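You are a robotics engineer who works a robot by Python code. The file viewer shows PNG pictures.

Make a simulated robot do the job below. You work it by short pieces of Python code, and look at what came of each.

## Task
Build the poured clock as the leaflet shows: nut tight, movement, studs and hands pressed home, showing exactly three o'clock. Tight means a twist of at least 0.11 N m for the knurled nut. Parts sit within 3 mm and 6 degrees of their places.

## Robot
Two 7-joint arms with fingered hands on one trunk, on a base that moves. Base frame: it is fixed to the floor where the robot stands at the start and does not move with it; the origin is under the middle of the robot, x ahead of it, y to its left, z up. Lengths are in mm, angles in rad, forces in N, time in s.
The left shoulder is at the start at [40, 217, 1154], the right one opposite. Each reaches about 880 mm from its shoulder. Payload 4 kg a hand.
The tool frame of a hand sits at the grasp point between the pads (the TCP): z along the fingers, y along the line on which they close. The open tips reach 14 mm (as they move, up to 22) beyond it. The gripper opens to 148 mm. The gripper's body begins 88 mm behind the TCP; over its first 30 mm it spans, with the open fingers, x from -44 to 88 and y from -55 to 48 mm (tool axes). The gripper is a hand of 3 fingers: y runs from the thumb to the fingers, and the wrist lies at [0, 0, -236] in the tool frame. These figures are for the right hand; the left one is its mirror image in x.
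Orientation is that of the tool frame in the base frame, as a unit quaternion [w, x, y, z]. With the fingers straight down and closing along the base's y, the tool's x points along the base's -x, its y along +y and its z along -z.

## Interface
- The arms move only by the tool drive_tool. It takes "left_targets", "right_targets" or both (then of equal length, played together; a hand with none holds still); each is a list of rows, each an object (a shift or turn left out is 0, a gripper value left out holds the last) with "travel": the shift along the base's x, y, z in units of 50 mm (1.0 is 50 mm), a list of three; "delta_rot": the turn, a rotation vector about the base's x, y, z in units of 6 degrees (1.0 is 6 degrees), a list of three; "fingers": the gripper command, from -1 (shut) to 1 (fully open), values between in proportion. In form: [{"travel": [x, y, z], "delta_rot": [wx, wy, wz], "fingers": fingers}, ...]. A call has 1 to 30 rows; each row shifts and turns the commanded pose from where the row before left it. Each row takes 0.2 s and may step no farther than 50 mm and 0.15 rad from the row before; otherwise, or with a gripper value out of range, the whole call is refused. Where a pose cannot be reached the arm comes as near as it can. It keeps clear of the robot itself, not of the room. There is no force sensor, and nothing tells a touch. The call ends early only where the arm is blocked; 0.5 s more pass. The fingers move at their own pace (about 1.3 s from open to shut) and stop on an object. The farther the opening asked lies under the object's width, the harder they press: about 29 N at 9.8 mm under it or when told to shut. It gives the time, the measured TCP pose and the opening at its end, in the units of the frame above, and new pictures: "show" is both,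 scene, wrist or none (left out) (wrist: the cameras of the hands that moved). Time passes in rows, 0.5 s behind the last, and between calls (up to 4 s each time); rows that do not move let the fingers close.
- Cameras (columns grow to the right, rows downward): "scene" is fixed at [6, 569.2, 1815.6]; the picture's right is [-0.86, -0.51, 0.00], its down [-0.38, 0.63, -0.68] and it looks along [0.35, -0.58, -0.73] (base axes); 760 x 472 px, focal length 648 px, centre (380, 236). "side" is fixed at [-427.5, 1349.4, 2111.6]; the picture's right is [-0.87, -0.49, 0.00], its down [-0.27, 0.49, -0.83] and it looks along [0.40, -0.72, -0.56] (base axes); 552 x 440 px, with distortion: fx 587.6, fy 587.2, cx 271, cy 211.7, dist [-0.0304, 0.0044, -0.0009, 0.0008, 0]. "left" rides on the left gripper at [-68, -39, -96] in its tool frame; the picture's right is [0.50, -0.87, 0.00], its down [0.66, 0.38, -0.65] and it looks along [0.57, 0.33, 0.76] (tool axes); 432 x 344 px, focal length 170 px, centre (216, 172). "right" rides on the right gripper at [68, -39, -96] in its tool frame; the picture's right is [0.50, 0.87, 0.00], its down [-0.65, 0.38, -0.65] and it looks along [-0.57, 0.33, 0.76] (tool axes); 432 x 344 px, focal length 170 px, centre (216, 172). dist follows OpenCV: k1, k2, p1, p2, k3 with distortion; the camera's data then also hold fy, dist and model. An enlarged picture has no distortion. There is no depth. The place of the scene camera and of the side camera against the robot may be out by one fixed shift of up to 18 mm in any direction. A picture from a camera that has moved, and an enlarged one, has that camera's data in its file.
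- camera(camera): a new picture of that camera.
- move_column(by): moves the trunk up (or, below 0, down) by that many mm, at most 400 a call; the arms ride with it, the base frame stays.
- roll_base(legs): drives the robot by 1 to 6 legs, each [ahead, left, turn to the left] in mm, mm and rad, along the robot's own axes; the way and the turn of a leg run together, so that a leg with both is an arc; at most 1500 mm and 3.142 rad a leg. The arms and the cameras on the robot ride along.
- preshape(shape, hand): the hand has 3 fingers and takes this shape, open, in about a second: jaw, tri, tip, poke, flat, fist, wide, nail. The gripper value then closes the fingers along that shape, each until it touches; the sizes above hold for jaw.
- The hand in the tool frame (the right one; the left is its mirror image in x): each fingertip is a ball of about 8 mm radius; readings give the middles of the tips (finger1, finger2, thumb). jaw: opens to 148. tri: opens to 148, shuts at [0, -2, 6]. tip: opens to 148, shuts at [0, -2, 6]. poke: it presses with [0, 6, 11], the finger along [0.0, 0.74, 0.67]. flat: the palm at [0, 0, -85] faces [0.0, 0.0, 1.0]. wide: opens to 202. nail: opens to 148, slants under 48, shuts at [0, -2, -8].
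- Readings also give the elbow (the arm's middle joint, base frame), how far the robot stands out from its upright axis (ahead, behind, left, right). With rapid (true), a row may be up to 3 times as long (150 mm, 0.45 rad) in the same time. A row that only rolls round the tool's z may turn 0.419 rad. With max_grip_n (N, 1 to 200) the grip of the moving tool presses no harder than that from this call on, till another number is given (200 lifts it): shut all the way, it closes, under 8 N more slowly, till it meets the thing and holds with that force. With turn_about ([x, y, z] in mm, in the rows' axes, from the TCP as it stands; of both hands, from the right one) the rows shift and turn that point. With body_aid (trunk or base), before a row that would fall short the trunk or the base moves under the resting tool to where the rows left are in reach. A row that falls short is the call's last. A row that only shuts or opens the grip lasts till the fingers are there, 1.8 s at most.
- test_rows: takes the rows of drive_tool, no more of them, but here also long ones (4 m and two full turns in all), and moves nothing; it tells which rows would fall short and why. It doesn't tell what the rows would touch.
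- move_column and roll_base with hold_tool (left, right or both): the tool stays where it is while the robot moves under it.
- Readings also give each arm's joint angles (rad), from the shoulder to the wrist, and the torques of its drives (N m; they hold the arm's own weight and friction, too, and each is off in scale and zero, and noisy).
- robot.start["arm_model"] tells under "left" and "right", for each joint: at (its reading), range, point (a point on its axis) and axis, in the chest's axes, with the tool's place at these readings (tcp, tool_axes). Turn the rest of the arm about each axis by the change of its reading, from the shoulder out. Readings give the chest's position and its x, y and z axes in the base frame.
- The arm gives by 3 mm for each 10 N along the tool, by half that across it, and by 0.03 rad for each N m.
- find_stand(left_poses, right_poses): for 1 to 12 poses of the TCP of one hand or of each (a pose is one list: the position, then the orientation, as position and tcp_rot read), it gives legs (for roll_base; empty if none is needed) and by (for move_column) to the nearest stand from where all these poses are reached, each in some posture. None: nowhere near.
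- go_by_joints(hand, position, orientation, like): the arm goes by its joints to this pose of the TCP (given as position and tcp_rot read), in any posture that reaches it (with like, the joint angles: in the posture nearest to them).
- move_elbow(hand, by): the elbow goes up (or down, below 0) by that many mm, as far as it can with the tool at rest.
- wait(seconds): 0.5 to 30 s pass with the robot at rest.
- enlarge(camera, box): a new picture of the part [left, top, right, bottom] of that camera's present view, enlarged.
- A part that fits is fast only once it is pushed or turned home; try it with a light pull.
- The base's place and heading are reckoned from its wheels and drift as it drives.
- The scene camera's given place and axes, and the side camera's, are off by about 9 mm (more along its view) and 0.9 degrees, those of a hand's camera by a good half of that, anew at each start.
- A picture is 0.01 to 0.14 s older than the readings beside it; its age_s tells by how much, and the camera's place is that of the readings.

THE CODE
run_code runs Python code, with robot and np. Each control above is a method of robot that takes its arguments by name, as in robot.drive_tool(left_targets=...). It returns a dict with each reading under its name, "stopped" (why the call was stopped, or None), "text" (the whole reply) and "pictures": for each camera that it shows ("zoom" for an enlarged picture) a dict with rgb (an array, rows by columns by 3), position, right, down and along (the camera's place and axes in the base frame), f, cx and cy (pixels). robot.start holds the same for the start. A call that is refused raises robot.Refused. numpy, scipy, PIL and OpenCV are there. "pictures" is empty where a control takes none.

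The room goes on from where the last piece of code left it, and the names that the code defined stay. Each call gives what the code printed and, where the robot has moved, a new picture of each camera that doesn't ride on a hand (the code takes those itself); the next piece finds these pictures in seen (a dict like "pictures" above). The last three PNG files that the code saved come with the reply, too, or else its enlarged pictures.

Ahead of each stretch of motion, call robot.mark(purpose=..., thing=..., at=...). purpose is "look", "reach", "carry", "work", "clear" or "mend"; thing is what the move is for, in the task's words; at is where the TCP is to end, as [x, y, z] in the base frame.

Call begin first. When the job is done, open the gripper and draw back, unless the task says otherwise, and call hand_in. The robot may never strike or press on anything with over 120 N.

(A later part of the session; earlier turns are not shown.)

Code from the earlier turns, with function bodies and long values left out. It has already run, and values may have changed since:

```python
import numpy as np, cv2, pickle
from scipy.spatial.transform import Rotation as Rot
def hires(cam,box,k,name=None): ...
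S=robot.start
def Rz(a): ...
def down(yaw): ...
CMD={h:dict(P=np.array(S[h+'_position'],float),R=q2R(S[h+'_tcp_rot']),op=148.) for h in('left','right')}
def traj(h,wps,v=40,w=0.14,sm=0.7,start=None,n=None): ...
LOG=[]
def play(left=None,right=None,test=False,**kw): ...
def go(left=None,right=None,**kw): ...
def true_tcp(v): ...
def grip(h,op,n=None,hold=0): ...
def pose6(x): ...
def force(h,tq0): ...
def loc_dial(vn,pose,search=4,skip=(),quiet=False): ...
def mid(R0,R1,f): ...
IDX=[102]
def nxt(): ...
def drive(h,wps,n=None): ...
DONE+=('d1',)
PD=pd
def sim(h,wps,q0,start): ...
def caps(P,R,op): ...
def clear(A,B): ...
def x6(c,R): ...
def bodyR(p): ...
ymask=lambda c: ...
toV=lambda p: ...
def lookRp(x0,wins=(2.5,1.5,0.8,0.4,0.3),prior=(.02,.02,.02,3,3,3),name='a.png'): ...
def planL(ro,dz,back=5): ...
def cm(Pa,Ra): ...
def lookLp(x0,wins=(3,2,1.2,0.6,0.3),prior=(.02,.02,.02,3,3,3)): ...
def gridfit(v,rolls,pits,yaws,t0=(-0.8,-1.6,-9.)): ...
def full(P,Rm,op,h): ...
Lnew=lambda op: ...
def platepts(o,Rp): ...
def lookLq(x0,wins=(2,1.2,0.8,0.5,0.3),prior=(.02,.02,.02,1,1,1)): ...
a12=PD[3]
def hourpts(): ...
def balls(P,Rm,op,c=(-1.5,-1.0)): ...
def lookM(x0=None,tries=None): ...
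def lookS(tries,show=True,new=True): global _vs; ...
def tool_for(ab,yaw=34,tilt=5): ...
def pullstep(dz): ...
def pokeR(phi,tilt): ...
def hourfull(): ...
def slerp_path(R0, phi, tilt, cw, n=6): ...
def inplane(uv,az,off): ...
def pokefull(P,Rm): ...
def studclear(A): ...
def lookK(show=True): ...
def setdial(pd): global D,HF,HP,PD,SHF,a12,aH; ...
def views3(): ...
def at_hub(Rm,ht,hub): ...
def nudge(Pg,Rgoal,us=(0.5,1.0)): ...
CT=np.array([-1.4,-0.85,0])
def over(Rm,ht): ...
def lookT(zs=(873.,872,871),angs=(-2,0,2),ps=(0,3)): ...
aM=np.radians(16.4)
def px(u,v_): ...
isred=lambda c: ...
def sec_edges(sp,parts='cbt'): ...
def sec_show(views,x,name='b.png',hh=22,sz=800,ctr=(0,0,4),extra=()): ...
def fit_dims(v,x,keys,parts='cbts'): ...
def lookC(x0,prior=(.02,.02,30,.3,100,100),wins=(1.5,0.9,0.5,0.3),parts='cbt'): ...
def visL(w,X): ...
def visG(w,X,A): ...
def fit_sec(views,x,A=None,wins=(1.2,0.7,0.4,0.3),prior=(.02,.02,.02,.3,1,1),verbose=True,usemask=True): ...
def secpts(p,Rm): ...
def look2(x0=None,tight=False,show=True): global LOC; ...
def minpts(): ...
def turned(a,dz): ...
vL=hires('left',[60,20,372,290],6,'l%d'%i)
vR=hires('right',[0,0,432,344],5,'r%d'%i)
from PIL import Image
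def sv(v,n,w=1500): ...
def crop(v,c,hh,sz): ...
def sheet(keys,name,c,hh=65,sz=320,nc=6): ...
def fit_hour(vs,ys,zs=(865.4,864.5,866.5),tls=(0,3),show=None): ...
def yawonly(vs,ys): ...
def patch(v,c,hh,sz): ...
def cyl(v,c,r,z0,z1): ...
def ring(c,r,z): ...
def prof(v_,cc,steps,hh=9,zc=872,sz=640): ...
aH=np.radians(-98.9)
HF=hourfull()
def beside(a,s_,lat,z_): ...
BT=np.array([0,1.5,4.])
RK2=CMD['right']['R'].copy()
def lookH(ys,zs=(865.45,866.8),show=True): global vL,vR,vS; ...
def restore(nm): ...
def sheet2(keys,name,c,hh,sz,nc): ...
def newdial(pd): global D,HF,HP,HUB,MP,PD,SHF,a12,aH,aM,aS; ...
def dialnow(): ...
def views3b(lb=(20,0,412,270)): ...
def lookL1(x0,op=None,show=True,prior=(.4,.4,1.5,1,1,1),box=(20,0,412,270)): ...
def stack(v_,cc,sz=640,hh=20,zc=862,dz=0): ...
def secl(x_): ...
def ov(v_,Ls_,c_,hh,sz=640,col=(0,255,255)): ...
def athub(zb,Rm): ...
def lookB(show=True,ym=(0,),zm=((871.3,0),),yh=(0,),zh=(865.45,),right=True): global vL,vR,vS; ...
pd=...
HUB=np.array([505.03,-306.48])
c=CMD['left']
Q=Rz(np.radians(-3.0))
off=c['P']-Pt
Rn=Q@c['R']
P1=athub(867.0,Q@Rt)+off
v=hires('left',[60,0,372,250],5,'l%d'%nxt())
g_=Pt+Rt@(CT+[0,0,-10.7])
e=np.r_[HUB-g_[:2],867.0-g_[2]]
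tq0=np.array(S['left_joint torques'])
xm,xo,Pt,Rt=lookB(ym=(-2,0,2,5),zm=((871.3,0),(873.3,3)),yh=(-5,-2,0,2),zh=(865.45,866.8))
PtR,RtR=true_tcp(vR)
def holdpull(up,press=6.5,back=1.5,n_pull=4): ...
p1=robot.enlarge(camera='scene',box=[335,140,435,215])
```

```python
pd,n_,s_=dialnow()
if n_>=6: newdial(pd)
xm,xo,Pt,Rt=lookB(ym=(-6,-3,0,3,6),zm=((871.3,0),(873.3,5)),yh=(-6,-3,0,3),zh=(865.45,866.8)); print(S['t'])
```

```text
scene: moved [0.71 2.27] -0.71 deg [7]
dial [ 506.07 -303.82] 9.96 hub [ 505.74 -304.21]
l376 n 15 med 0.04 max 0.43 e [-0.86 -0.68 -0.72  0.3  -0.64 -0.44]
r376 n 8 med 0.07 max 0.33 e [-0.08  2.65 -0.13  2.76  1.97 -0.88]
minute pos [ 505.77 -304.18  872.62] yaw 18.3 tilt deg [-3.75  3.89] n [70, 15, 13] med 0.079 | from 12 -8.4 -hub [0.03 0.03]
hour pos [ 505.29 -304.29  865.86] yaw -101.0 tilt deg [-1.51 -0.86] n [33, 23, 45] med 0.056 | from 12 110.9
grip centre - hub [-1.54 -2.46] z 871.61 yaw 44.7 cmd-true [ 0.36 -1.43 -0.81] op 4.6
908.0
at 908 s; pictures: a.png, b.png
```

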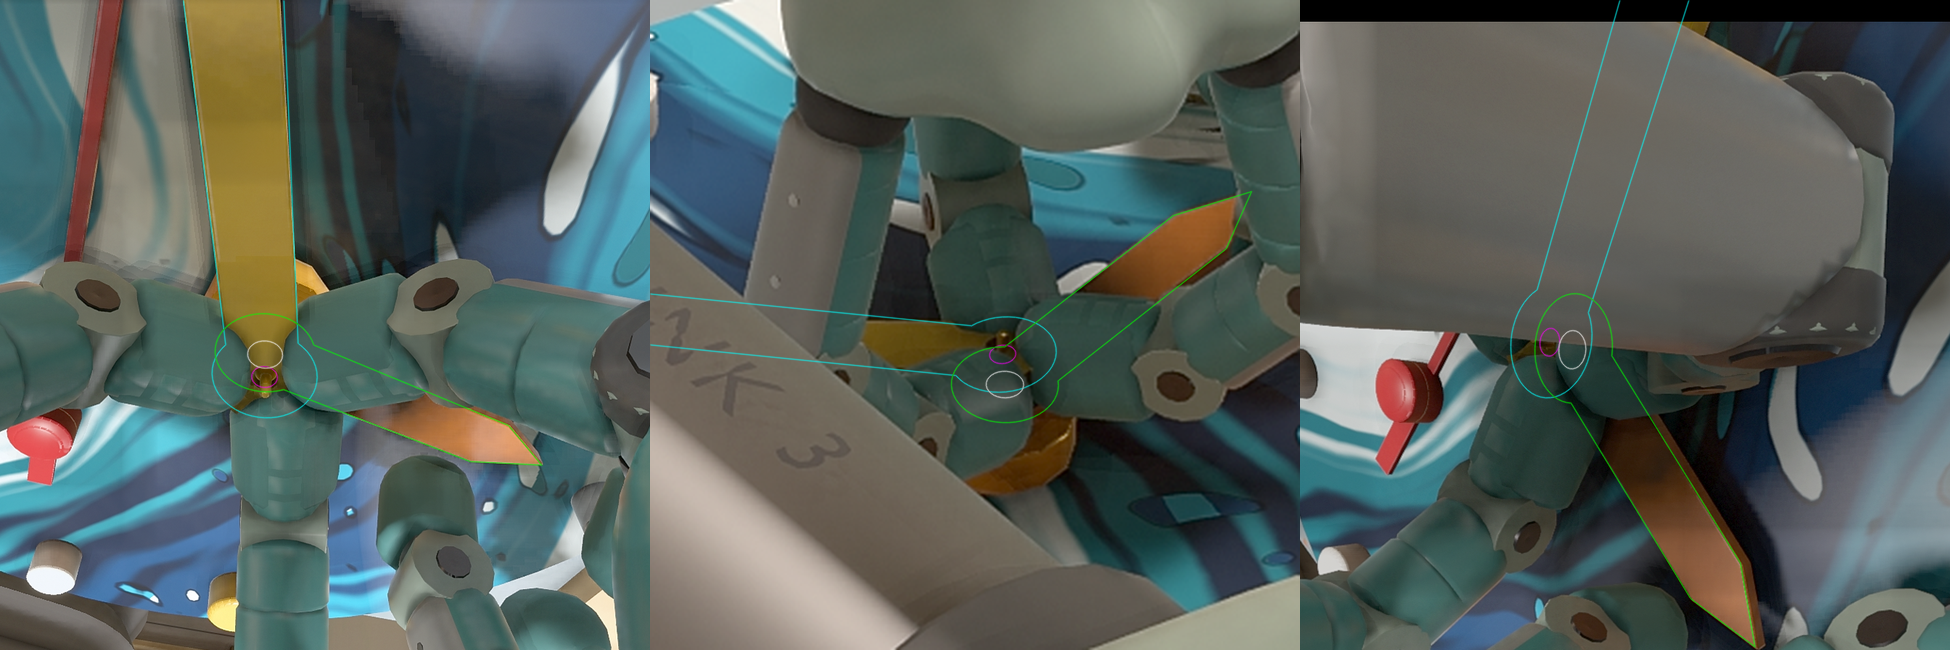

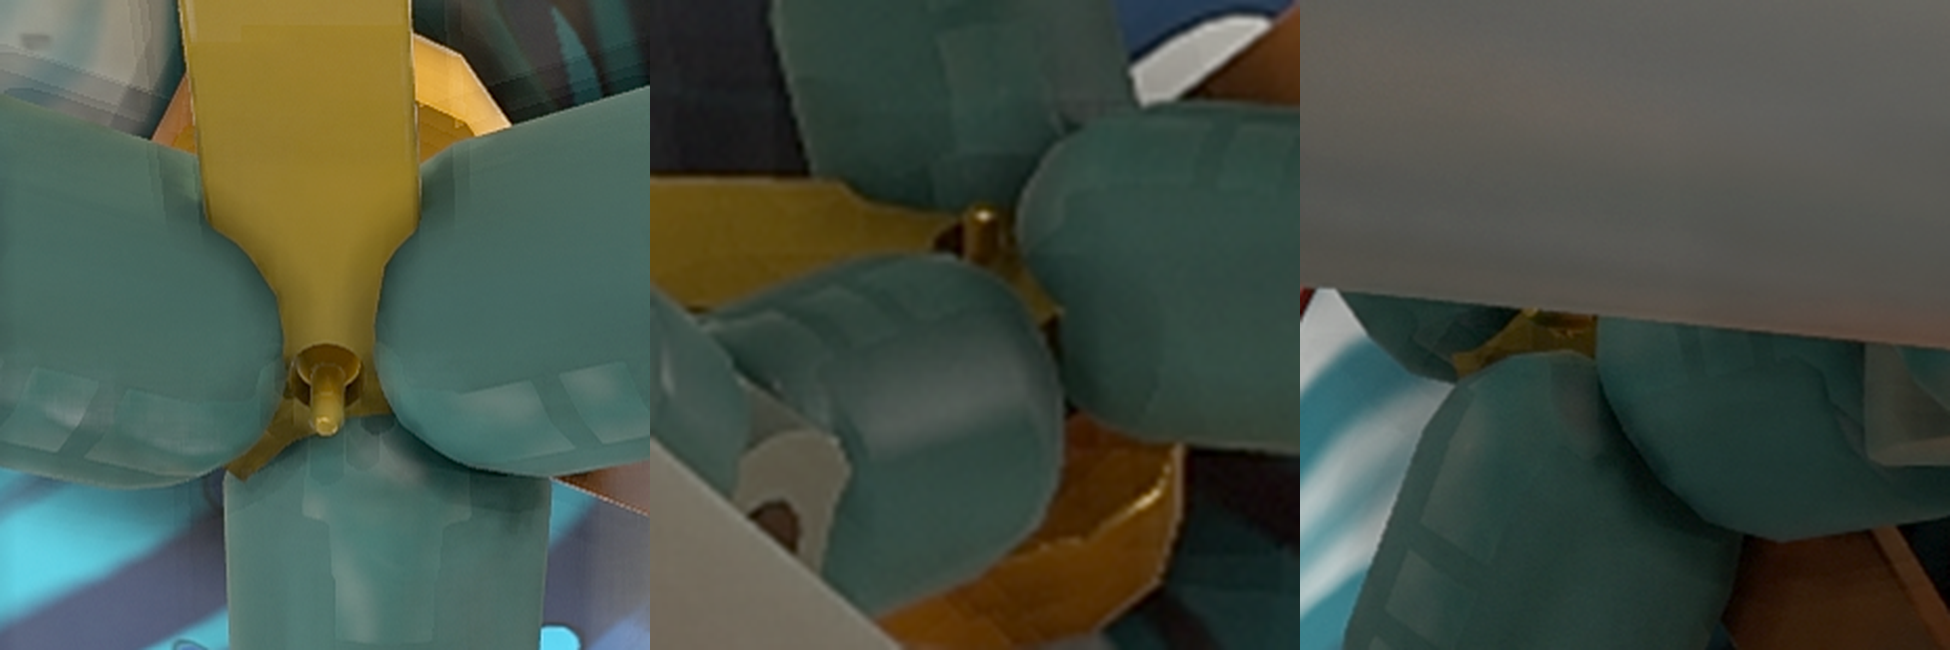

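```python
c=CMD['left']; g_=Pt+Rt@(CT+[0,0,-10.7]); e=np.r_[HUB-g_[:2],0]
drive('left',[dict(P=c['P']+e*u,R=c['R'],op=o) for u,o in ((0.3,7),(0.6,11),(0.85,16),(1,21),(1,21))],n=4); print(S['left_opening'])
aM0,aH0=aM,aH; aM=xm[3]; aH=xo[3]
xm,xo,Pt,Rt=lookB(ym=(-9,-6,-3,0,3,6),zm=((871.3,0),(873.3,7)),yh=(-6,-3,0,3),zh=(865.45,866.8)); print(S['t'])
```

```text
21.0
l377 n 15 med 0.08 max 0.57 e [ 0.44  0.09 -1.08 -1.11 -1.28 -0.86]
r377 n 7 med 0.08 max 0.16 e [-0.31  2.81 -0.41  1.27  0.22 -0.49]
minute pos [ 505.92 -304.52  873.44] yaw 11.0 tilt deg [-1.49  7.26] n [122, 73, 62] med 0.082 | from 12 -1.1 -hub [ 0.19 -0.31]
hour pos [ 505.98 -304.17  865.55] yaw -105.2 tilt deg [-0.4  -1.46] n [37, 28, 50] med 0.053 | from 12 115.2
grip centre - hub [ 0.53 -0.15] z 869.97 yaw 44.7 cmd-true [-0.17 -1.29  0.83] op 21.0
909.8
at 910 s; pictures: scene, side, a.png, b.png
```

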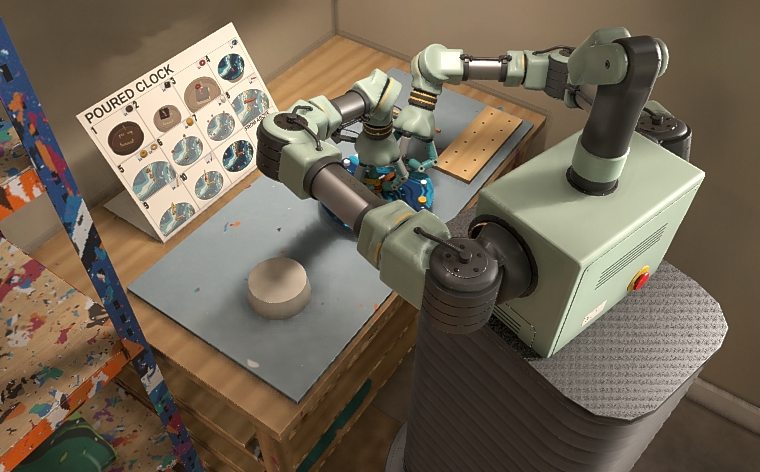

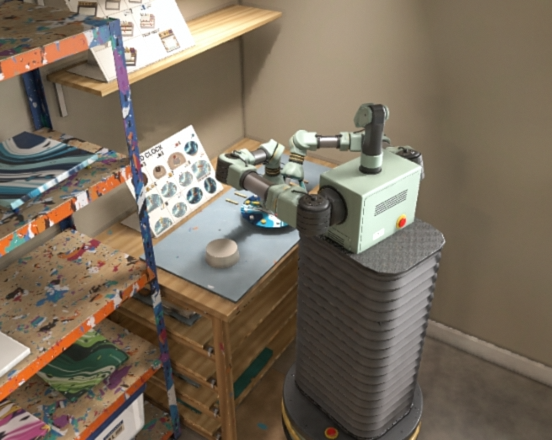

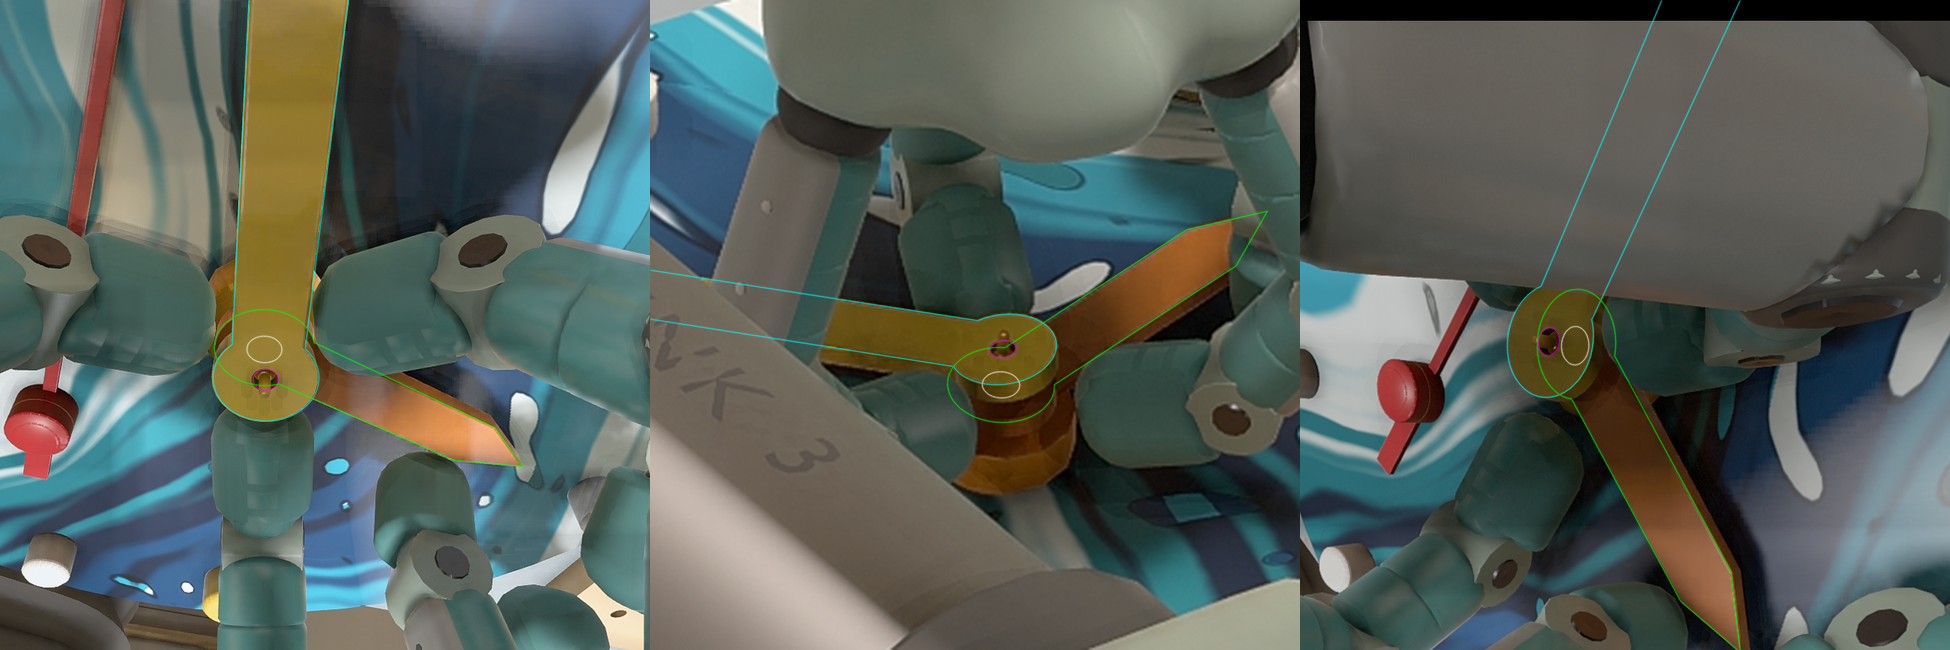

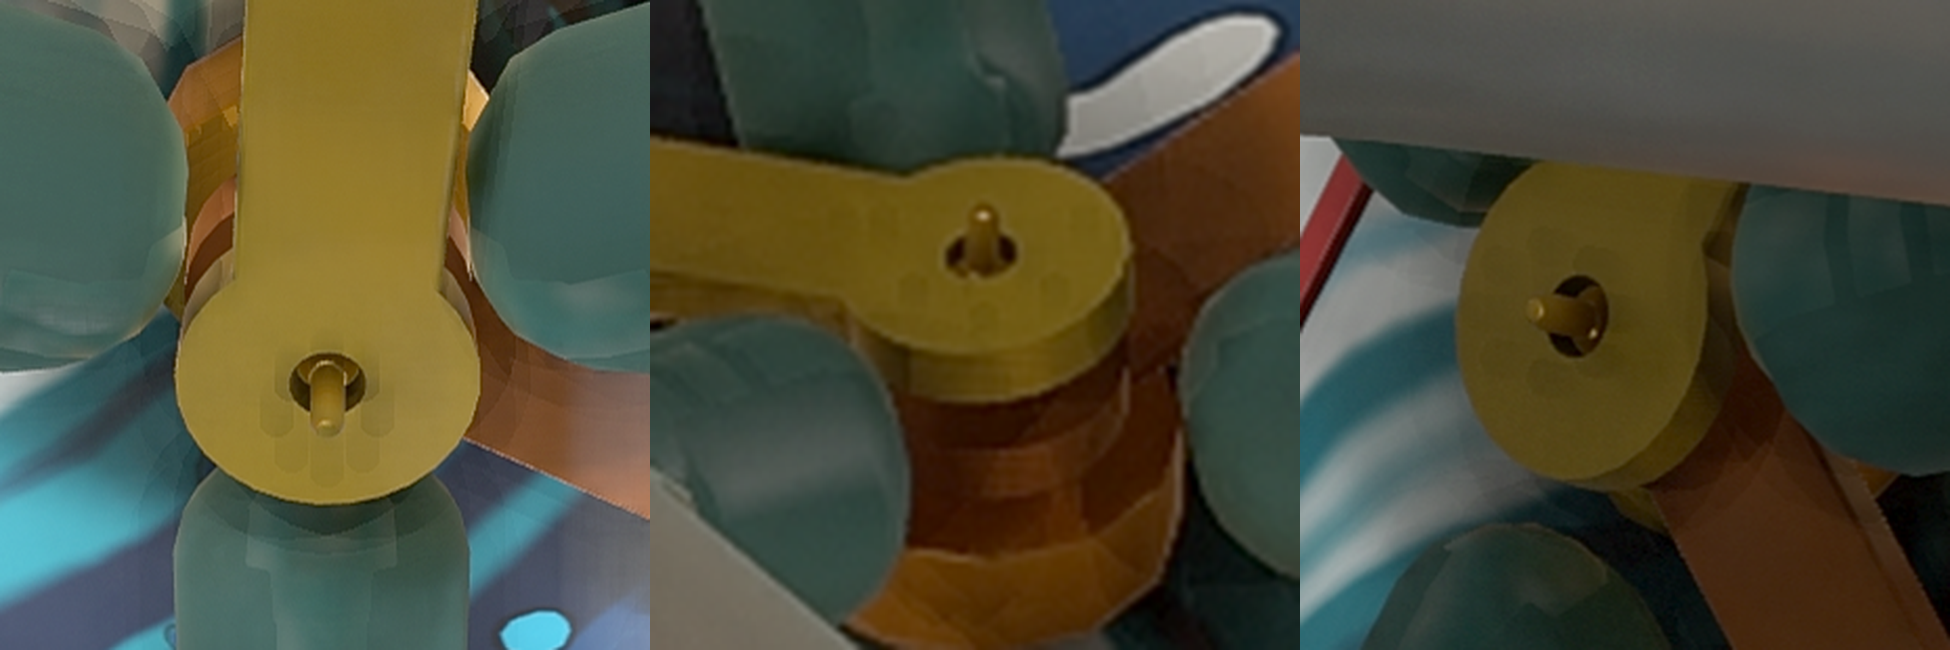

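```python
aM=xm[3]; aH=xo[3]; HP=hourpts(); HF=hourfull()
tips=[(r_['left_opening'],np.mean([t_[2] for t_ in r_['left_fingertips']]),np.hypot(*r_['left_fingertips'][2][:2])) for r_ in LOG if r_.get('left_shape')=='nail' and 24<r_['left_opening']<60]
print(sorted(set((round(a),round(b_,1),round(c_,1)) for a,b_,c_ in tips)))
xs2,_,_,_=fit_sec([vL,vR],np.r_[HUB+57*np.array([np.cos(a12+np.radians(126)),np.sin(a12+np.radians(126))]),850.47,a12-np.radians(4),0,0],A=caps(Pt+Rt@CT,Rt,21),wins=(3,2,1.2,0.6,0.4),prior=(.02,.02,5,.3,5,5),usemask=False)
sec_show([vL,vR],xs2,'a.png',sz=700,hh=50,ctr=(25,0,0)); SP=secpts(xs2[:3],pose6(xs2)); SP=(np.r_[SP[0],[xs2[:3]+[0,0,3]]],np.r_[SP[1],7.5])
PMl=platepts(xm[:3],pose6(xm))
for lean in (0,3):
  Rl=Rot.from_rotvec(np.radians(lean)*np.array([-np.sin(np.radians(70)),np.cos(np.radians(70)),0])).as_matrix()@down(44.7)
  for op in (36,42):
    LH_=full(athub(857,Rl)+Rl@CT,Rl,op,'left')
    print(lean,op,'second %.1f minute %.1f hour %.1f'%(clear(LH_,SP),clear(LH_,PMl),clear(LH_,HF)),[(s_,lat,round(clear(LH_,pokefull(beside(aH,s_,lat,858.5)-RK2@BT,RK2)),1)) for s_ in (47,52) for lat in (-20,-14,-7)])
print([(s_,lat,round(studclear(pokefull(beside(aH,s_,lat,857.5)-RK2@BT,RK2)),1)) for s_ in (47,52) for lat in (-20,-14,-7)])
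```

```text
[(24, np.float64(-8.8), np.float64(19.8)), (24, np.float64(-8.5), np.float64(21.7)), (25, np.float64(-7.9), np.float64(21.0)), (26, np.float64(-8.5), np.float64(21.5)), (26, np.float64(-8.3), np.float64(21.3)), (26, np.float64(-8.1), np.float64(20.7)), (26, np.float64(-8.0), np.float64(20.7)), (26, np.float64(-8.0), np.float64(22.0)), (27, np.float64(-8.2), np.float64(22.4)), (27, np.float64(-7.4), np.float64(22.2)), (28, np.float64(-9.3), np.float64(21.3)), (28, np.float64(-8.1), np.float64(21.6)), (29, np.float64(-8.6), np.float64(21.3)), (29, np.float64(-8.3), np.float64(21.4)), (29, np.float64(-8.3), np.float64(23.2)), (29, np.float64(-8.0), np.float64(22.7)), (30, np.float64(-8.4), np.float64(23.2)), (33, np.float64(-8.0), np.float64(24.9)), (33, np.float64(-7.6), np.float64(25.2)), (34, np.float64(-8.2), np.float64(25.1)), (34, np.float64(-8.1), np.float64(24.4)), (35, np.float64(-8.4), np.float64(25.8)), (35, np.float64(-8.3), np.float64(26.3)), (35, np.float64(-8.2), np.float64(26.1)), (35, np.float64(-7.9), np.float64(25.5)), (37, np.float64(-9.3), np.float64(26.0)), (37, np.float64(-8.5), np.float64(26.1)), (38, np.float64(-8.1), np.float64(27.3)), (39, np.float64(-8.0), np.float64(28.0))]
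pos [ 464.27 -263.61  850.03] yaw 17.1 tilt [ 0.29 -0.69] n [70, 92] med 0.087
0 36 second 6.3 minute 10.7 hour 9.1 [(47, -20, np.float64(-5.2)), (47, -14, np.float64(-0.8)), (47, -7, np.float64(-1.1)), (52, -20, np.float64(-1.6)), (52, -14, np.float64(2.6)), (52, -7, np.float64(3.2))]
0 42 second 5.0 minute 12.7 hour 11.6 [(47, -20, np.float64(-5.2)), (47, -14, np.float64(-0.8)), (47, -7, np.float64(-1.1)), (52, -20, np.float64(-1.6)), (52, -14, np.float64(2.6)), (52, -7, np.float64(3.2))]
3 36 second 4.1 minute 10.4 hour 8.9 [(47, -20, np.float64(-1.6)), (47, -14, np.float64(2.6)), (47, -7, np.float64(3.5)), (52, -20, np.float64(2.2)), (52, -14, np.float64(6.2)), (52, -7, np.float64(7.8))]
3 42 second 2.5 minute 12.3 hour 11.4 [(47, -20, np.float64(-1.6)), (47, -14, np.float64(2.6)), (47, -7, np.float64(3.5)), (52, -20, np.float64(2.2)), (52, -14, np.float64(6.2)), (52, -7, np.float64(7.8))]
[(47, -20, np.float64(6.5)), (47, -14, np.float64(8.7)), (47, -7, np.float64(8.8)), (52, -20, np.float64(6.9)), (52, -14, np.float64(6.4)), (52, -7, np.float64(6.1))]
at 910 s; pictures: a.png
```

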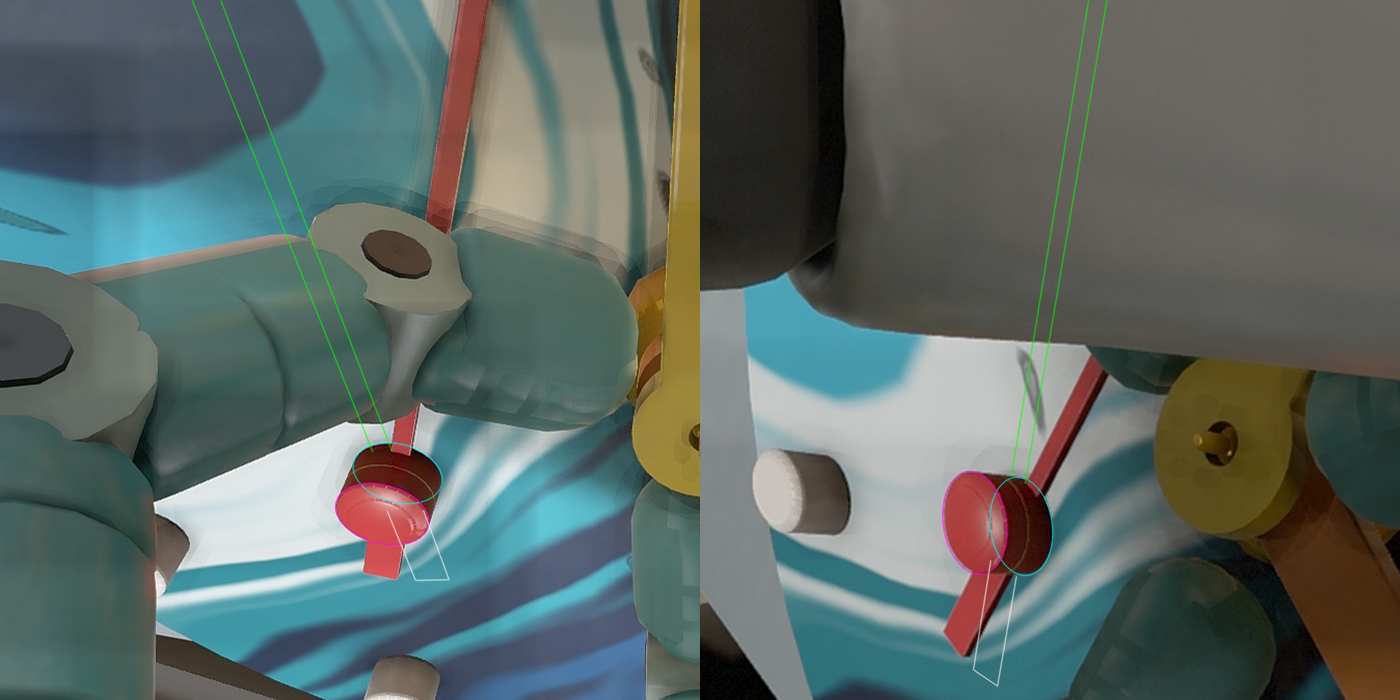

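```python
best=None
for y0 in (-12,-9,-6,-3,0):
    x_,_,n_,m_=fit_sec([vL,vR],np.r_[xs2[:2],850.47,np.radians(y0),0,0],A=caps(Pt+Rt@CT,Rt,21),wins=(2,1.2,0.6,0.4),prior=(.02,.02,5,.3,5,5),usemask=False,verbose=False)
    if best is None or n_>best[0]: best=(n_,x_)
xs2=best[1]; print('second hand',xs2[:3],np.degrees(xs2[3]),best[0]); SP=secpts(xs2[:3],pose6(xs2)); SP=(np.r_[SP[0],[xs2[:3]+[0,0,3]]],np.r_[SP[1]-1,7.5])
SECLOC=(Rz(-a12)@(xs2[:3]-np.r_[HUB,0]),xs2[3]-a12)
cL=CMD['left']; cR=CMD['right']; dRl=cL['R']@Rt.T; offL=np.array([-0.2,-1.3,0.3])
Rl=Rot.from_rotvec(np.radians(1.5)*np.array([-np.sin(np.radians(70)),np.cos(np.radians(70)),0])).as_matrix()@down(44.7)
print('left to second hand',clear(caps(athub(858,Rl)+Rl@CT,Rl,34),SP))
PL=lambda z_: athub(z_,Rl)+offL
dk=np.array([0.3,-2.9,-1.4]); PRt=lambda lat,z_: beside(aH,49,lat,z_)-RK2@BT+dk
print('right first step',PRt(-18,862)-cR['P'])
robot.mark(purpose='mend',thing='hour hand',at=PRt(-7,859.6).tolist())
drive('left',[dict(P=cL['P'],R=cL['R'],op=34)],n=25)
zl=[866,861.5,858.5,855.5,853,853,853,853,853,853,853,854,858,863]
pr=[(-18.5,863),(-17.5,861),(-16.5,859.8),(-15.5,859.6),(-14.5,859.6),(-13,859.6),(-11,859.6),(-9,859.6),(-7,859.6),(-7,859.6),(-7,859.6),(-11,859.8),(-16,861),(-18,863.5)]
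go(left=[dict(P=PL(z_),R=dRl@Rl,op=34) for z_ in zl],right=[dict(P=PRt(*q_),R=RK2,op=148.) for q_ in pr])
print(S['t'],S['left_opening'],S['stopped'])
pd,n_,s_=dialnow()
if n_>=6: newdial(pd)
xm,xo,Pt,Rt=lookB(ym=(-6,-3,0,3,6),zm=((873.3,7),),yh=(-2,0,2,4,6,8,10,12,15),zh=(865.45,866.8)); print(S['t'])
```

```text
second hand [ 464.33 -263.66  850.11] -4.145863794871946 222
left to second hand -0.05442376214561939
right first step [-0.29  5.12 -2.5 ]
913.9 34.2 None
scene: moved [ 0.57 -0.49] 0.54 deg [7]
dial [ 506.64 -304.31] 10.50 hub [ 506.3 -304.7]
l379 n 12 med 0.09 max 0.41 e [-0.29 -0.43 -0.22 -1.09 -0.43 -1.05]
r379 n 5 med 0.15 max 0.42 e [-0.49  1.96  0.33 -1.01  1.4  -1.74]
minute pos [ 507.12 -304.92  873.43] yaw 11.4 tilt deg [-1.67  7.12] n [121, 81, 59] med 0.056 | from 12 -0.9 -hub [ 0.82 -0.23]
hour pos [ 506.96 -304.72  865.7 ] yaw -104.5 tilt deg [-0.38 -1.89] n [49, 35, 49] med 0.063 | from 12 115.0
grip centre - hub [-0.39  0.92] z 862.19 yaw 44.5 cmd-true [-0.42 -1.74  1.12] op 34.2
913.9
at 914 s; pictures: scene, side, a.png, b.png
```

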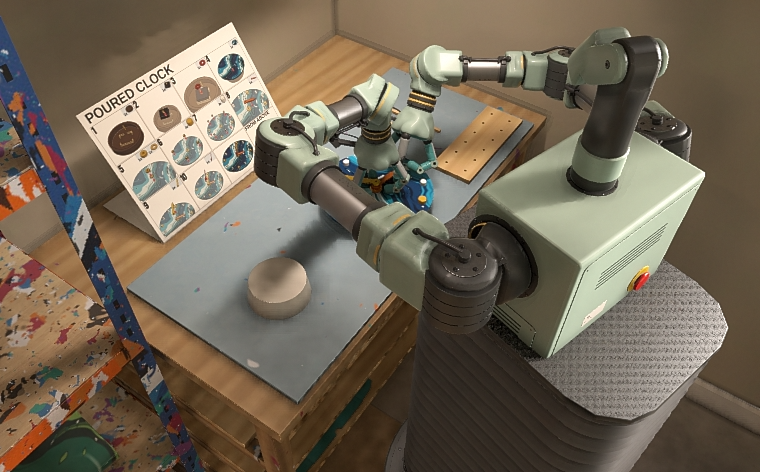

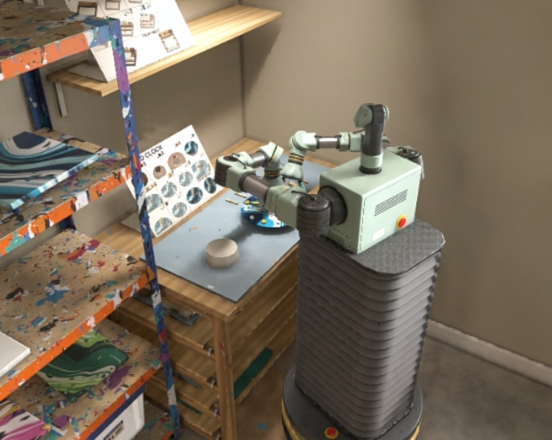

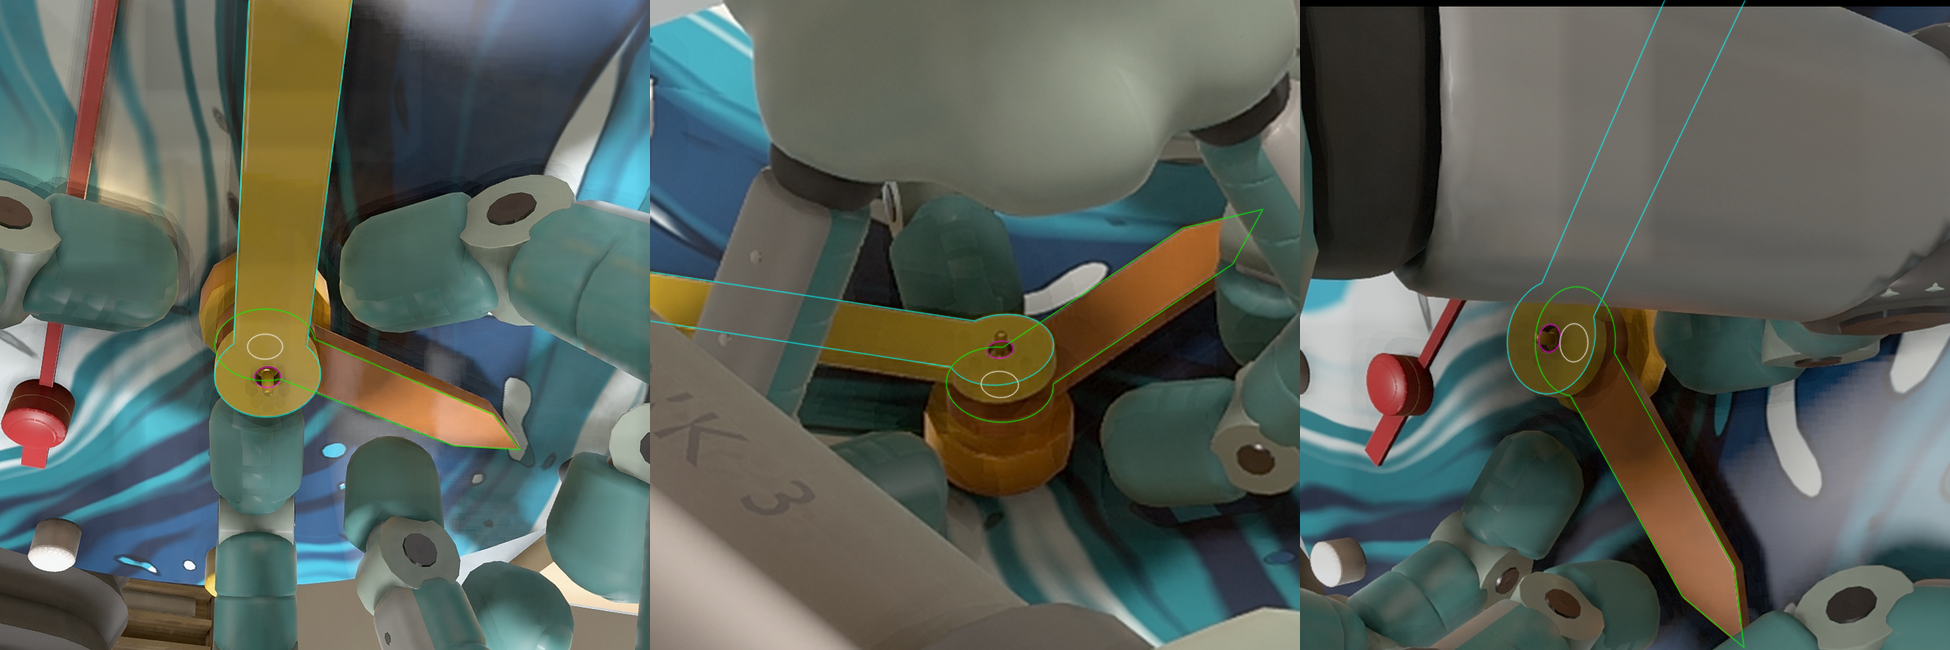

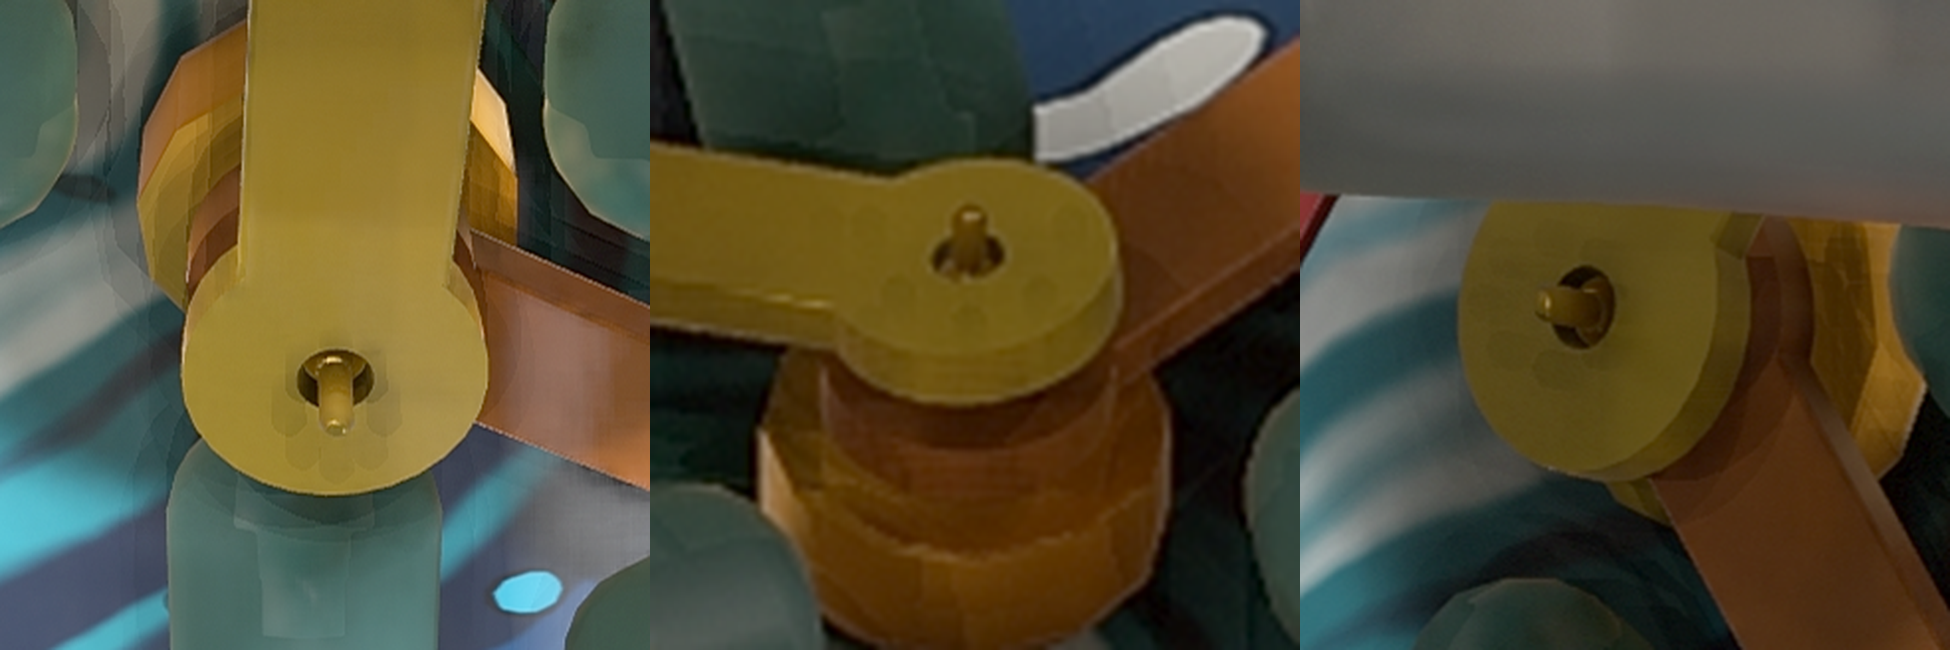

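```python
HUB=np.array([506.85,-304.7]); aM=xm[3]; aH=xo[3]; HP=hourpts(); HF=hourfull(); PMl=platepts(xm[:3],pose6(xm))
PR3=np.array([474.,-472.,916.4]); RHp=pokefull(PR3-[0,-2.5,-1.4],RK2)
pv=np.r_[np.cos(aH),np.sin(aH),0]; qv=np.r_[-pv[1],pv[0],0]
for yw in (np.degrees(aH)+210,np.degrees(aH)+90):
  for sc_ in (51,54):
    for lean in (0,5,8):
        Rp=Rot.from_rotvec(-qv*np.radians(lean)).as_matrix()@down(yw); zc=859.0+0.5*18*np.sin(np.radians(lean))
        Pp=np.r_[HUB+sc_*pv[:2],zc]-Rp@(CT+[0,0,-10.7]); A_=full(Pp+Rp@CT,Rp,23,'left'); B_=balls(Pp,Rp,23)
        print('%.0f'%yw,sc_,lean,'studs %.1f hour %.1f minute %.1f right %.1f'%(studclear(A_),clear(A_,HF),clear(A_,PMl),clear(A_,RHp)),'ball z',B_[0][:,2].round(1))
  t,out,worst,zmin=sim('left',[dict(P=Pp+[0,0,30],R=Rp,op=23),dict(P=Pp,R=Rp,op=23)],S['left_joint angles'],CMD['left']); print(worst,out[-1][0].round(2))
```

```text
105 51 0 studs 2.1 hour -0.4 minute 25.6 right 43.9 ball z [859. 859. 859.]
105 51 5 studs 6.0 hour -0.9 minute 24.5 right 46.2 ball z [861.5 858.9 858.9]
105 51 8 studs 8.4 hour -0.8 minute 23.7 right 48.0 ball z [862.9 858.9 858.9]
105 54 0 studs 0.7 hour 2.5 minute 28.0 right 41.1 ball z [859. 859. 859.]
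105 54 5 studs 4.7 hour 2.1 minute 27.1 right 43.3 ball z [861.5 858.9 858.9]
105 54 8 studs 7.0 hour 2.1 minute 26.3 right 45.1 ball z [862.9 858.9 858.9]
0.4869424608710964 [ 1.46  0.09 -1.63  1.39 -2.12  1.61  1.46]
-15 51 0 studs 2.1 hour -0.4 minute 25.6 right 43.9 ball z [859. 859. 859.]
-15 51 5 studs 6.0 hour -0.9 minute 24.5 right 46.2 ball z [858.9 858.9 861.5]
-15 51 8 studs 8.4 hour -0.8 minute 23.7 right 48.0 ball z [858.9 858.9 863. ]
-15 54 0 studs 0.7 hour 2.5 minute 28.0 right 41.1 ball z [859. 859. 859.]
-15 54 5 studs 4.7 hour 2.1 minute 27.1 right 43.3 ball z [858.9 858.9 861.5]
-15 54 8 studs 7.0 hour 2.1 minute 26.3 right 45.1 ball z [858.9 858.9 863. ]
0.47483339017709625 [ 1.58  0.07 -1.83  1.41 -1.89  1.4  -0.55]
at 914 s; pictures: none, as the robot has not moved
```

```python
import inspect
from PIL import Image
a=hires('scene',[280,100,480,260],4); Image.fromarray(a['rgb']).save('a.png')
b=hires('left',[0,0,432,344],2); Image.fromarray(b['rgb']).save('b.png')
c=hires('right',[0,0,432,344],2); Image.fromarray(c['rgb']).save('c.png')
print(CMD['left']['P'],CMD['right']['P'],np.degrees([aH,aM,a12]),HUB,PR3)
```

```text
[ 503.85 -306.15  852.63] [ 475.87 -350.93  866.18] [-104.51   11.38   10.5 ] [ 506.85 -304.7 ] [ 474.  -472.   916.4]
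at 914 s; pictures: a.png, b.png, c.png
```

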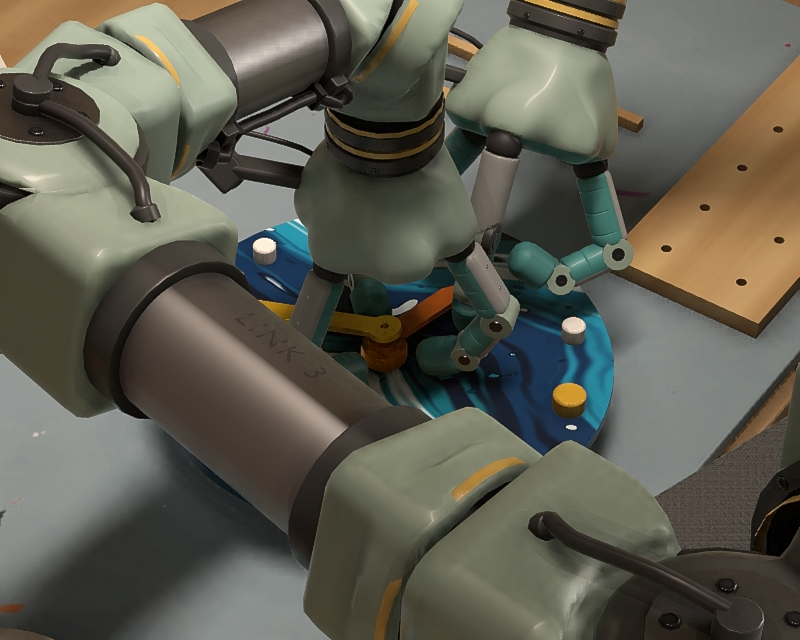

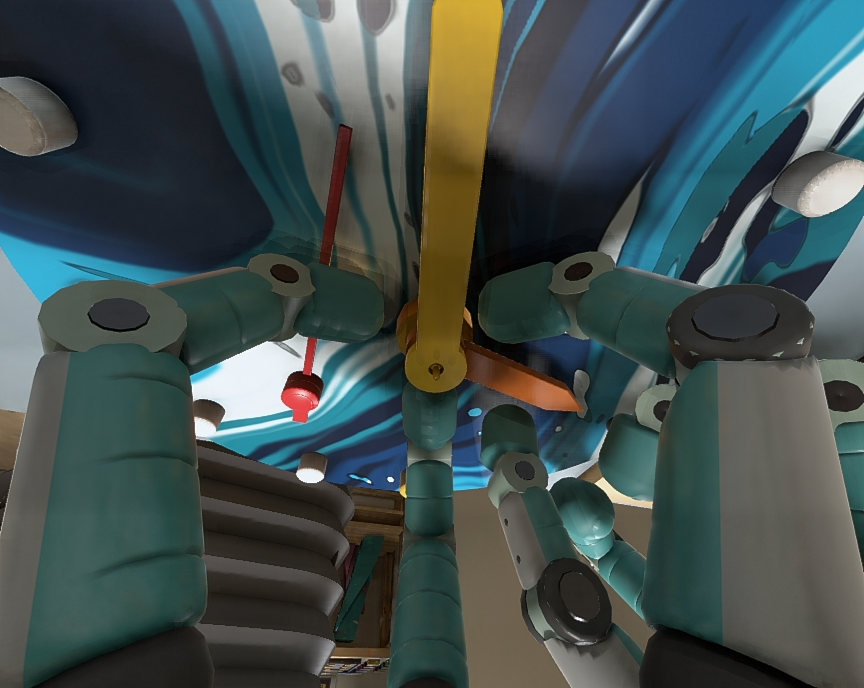

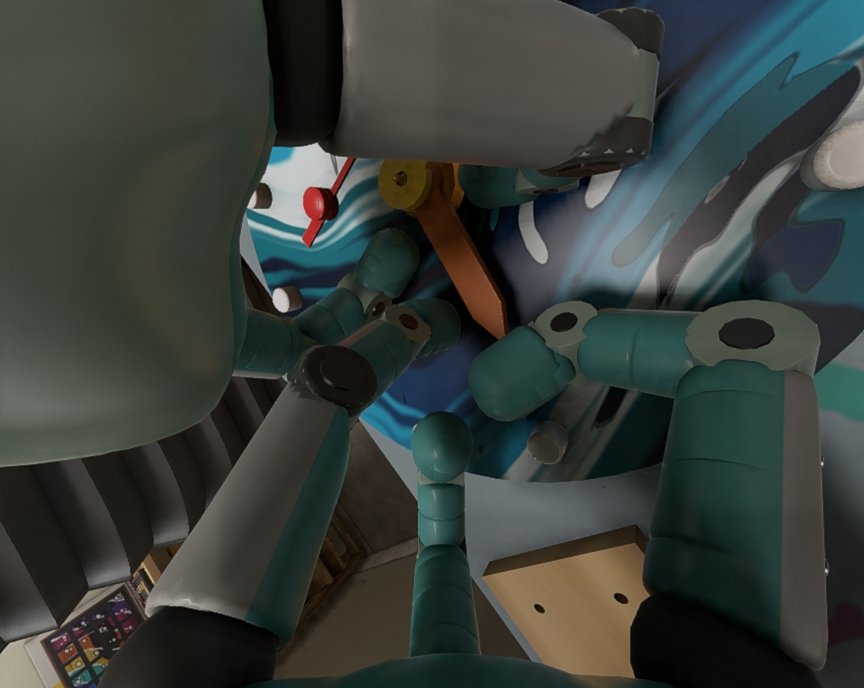

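```python
import linecache
kk=[k for k in linecache.cache if not k.startswith('/')]
src={k:''.join(linecache.cache[k][2]) for k in kk if len(linecache.cache[k])>2}
cL=dict(CMD['left']); cR=dict(CMD['right'])
dRl=cL['R']@Rt.T; print(np.degrees(Rot.from_matrix(dRl).as_rotvec()))
offL=np.array([-0.3,-1.4,0.4]); dk=np.array([0.3,-2.9,-1.4])
for sc_,lean in ((54,5),(56,5),(55,3),(56,4),(57,5)):
    Rp=Rot.from_rotvec(-qv*np.radians(lean)).as_matrix()@down(np.degrees(aH)+210); zc=859.0+0.5*18*np.sin(np.radians(lean))
    Pp=np.r_[HUB+sc_*pv[:2],zc]-Rp@(CT+[0,0,-10.7])
    for op in (22,12):
        A_=full(Pp+Rp@CT,Rp,op,'left'); B_=balls(Pp,Rp,op)
        print(sc_,lean,op,'studs %.1f hour %.1f'%(studclear(A_),clear(A_,HF)),'ball z',B_[0][:,2].round(1),[round(clear((B_[0][i:i+1],B_[1][i:i+1]),HF),1) for i in range(3)])
sc_,lean=56,4
Rp=Rot.from_rotvec(-qv*np.radians(lean)).as_matrix()@down(np.degrees(aH)+210); zc=859.0+0.5*18*np.sin(np.radians(lean))
Pp=np.r_[HUB+sc_*pv[:2],zc]-Rp@(CT+[0,0,-10.7])
wl=[dict(P=cL['P']+[0,0,27],R=cL['R'],op=34,v=12),dict(P=cL['P']+[0,0,29]+8*pv,R=mid(cL['R'],dRl@Rp,.15),op=32,n=2),dict(P=Pp+offL+[0,0,28],R=dRl@Rp,op=23,v=14),dict(P=Pp+offL+[0,0,8],R=dRl@Rp,op=23,v=10)]
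wr=[dict(P=cR['P']+[-2,0,20],R=RK2,op=148.,v=14),dict(P=PR3,R=RK2,op=148.,v=30)]
tl=traj('left',wl); tr=traj('right',wr); print(len(tl),len(tr))
for i in range(max(len(tl),len(tr))):
    l=tl[min(i,len(tl)-1)]; r=tr[min(i,len(tr)-1)]; Rl_=dRl.T@l['R']
    A_=full(l['P']-offL+Rl_@CT,Rl_,l['op'],'left'); B_=pokefull(r['P']-dk,r['R'])
    print(i,'LR %.1f'%clear(A_,B_),'L: hour %.1f min %.1f stud %.1f pin %.1f'%(clear(A_,HF),clear(A_,PMl),studclear(A_),clear(A_,(np.r_[HUB,877.3][None],np.array([1.])))),'R: hour %.1f stud %.1f'%(clear(B_,HF),studclear(B_)))
print(play(tl,tr,test=True))
```

```text
[-0.01  0.17  0.33]
54 5 22 studs 4.9 hour 1.6 ball z [861.4 858.9 858.9] [np.float64(1.5), np.float64(2.1), np.float64(3.4)]
54 5 12 studs 7.0 hour -3.3 ball z [861.  859.2 859.2] [np.float64(-3.5), np.float64(-2.1), np.float64(-0.9)]
56 5 22 studs 4.0 hour 2.2 ball z [861.4 858.9 858.9] [np.float64(3.5), np.float64(2.1), np.float64(3.4)]
56 5 12 studs 5.9 hour -2.0 ball z [861.  859.2 859.2] [np.float64(-1.5), np.float64(-2.1), np.float64(-0.8)]
55 3 22 studs 2.8 hour 2.2 ball z [860.5 859.  859. ] [np.float64(2.6), np.float64(2.1), np.float64(3.4)]
55 3 12 studs 5.0 hour -2.2 ball z [860.2 859.1 859.1] [np.float64(-2.3), np.float64(-2.1), np.float64(-0.8)]
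56 4 22 studs 3.3 hour 2.2 ball z [860.9 859.  859. ] [np.float64(3.5), np.float64(2.1), np.float64(3.4)]
56 4 12 studs 5.1 hour -2.0 ball z [860.6 859.1 859.1] [np.float64(-1.4), np.float64(-2.1), np.float64(-0.8)]
57 5 22 studs 3.6 hour 2.2 ball z [861.4 858.9 858.9] [np.float64(4.5), np.float64(2.1), np.float64(3.4)]
57 5 12 studs 5.4 hour -2.0 ball z [861.  859.2 859.2] [np.float64(-0.5), np.float64(-2.1), np.float64(-0.9)]
15 8
0 LR -0.5 L: hour 6.9 min 5.6 stud 41.1 pin 17.0 R: hour 5.7 stud 14.3
1 LR 1.4 L: hour 10.0 min 6.3 stud 45.3 pin 14.9 R: hour 9.6 stud 22.6
2 LR 12.5 L: hour 16.8 min 11.5 stud 50.3 pin 16.4 R: hour 17.9 stud 31.1
3 LR 33.1 L: hour 21.2 min 13.1 stud 53.5 pin 16.1 R: hour 30.6 stud 25.8
4 LR 52.0 L: hour 21.8 min 11.6 stud 55.0 pin 13.2 R: hour 53.3 stud 31.3
5 LR 69.7 L: hour 19.3 min 9.2 stud 50.6 pin 9.1 R: hour 78.3 stud 46.4
6 LR 81.4 L: hour 16.8 min 7.5 stud 46.9 pin 6.7 R: hour 97.9 stud 62.7
7 LR 77.9 L: hour 16.4 min 7.6 stud 45.0 pin 9.1 R: hour 106.1 stud 70.1
8 LR 65.9 L: hour 16.3 min 11.2 stud 38.5 pin 15.1 R: hour 106.1 stud 70.1
9 LR 54.9 L: hour 16.2 min 17.5 stud 33.8 pin 22.5 R: hour 106.1 stud 70.1
10 LR 45.5 L: hour 15.8 min 24.8 stud 30.1 pin 30.7 R: hour 106.1 stud 70.1
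11 LR 39.6 L: hour 13.4 min 30.0 stud 25.7 pin 36.7 R: hour 106.1 stud 70.1
12 LR 38.4 L: hour 7.6 min 30.3 stud 18.9 pin 37.9 R: hour 106.1 stud 70.1
13 LR 39.0 L: hour 3.3 min 29.2 stud 12.6 pin 37.7 R: hour 106.1 stud 70.1
14 LR 39.3 L: hour 2.4 min 29.0 stud 10.0 pin 37.8 R: hour 106.1 stud 70.1
True
at 914 s; pictures: scene, side
```

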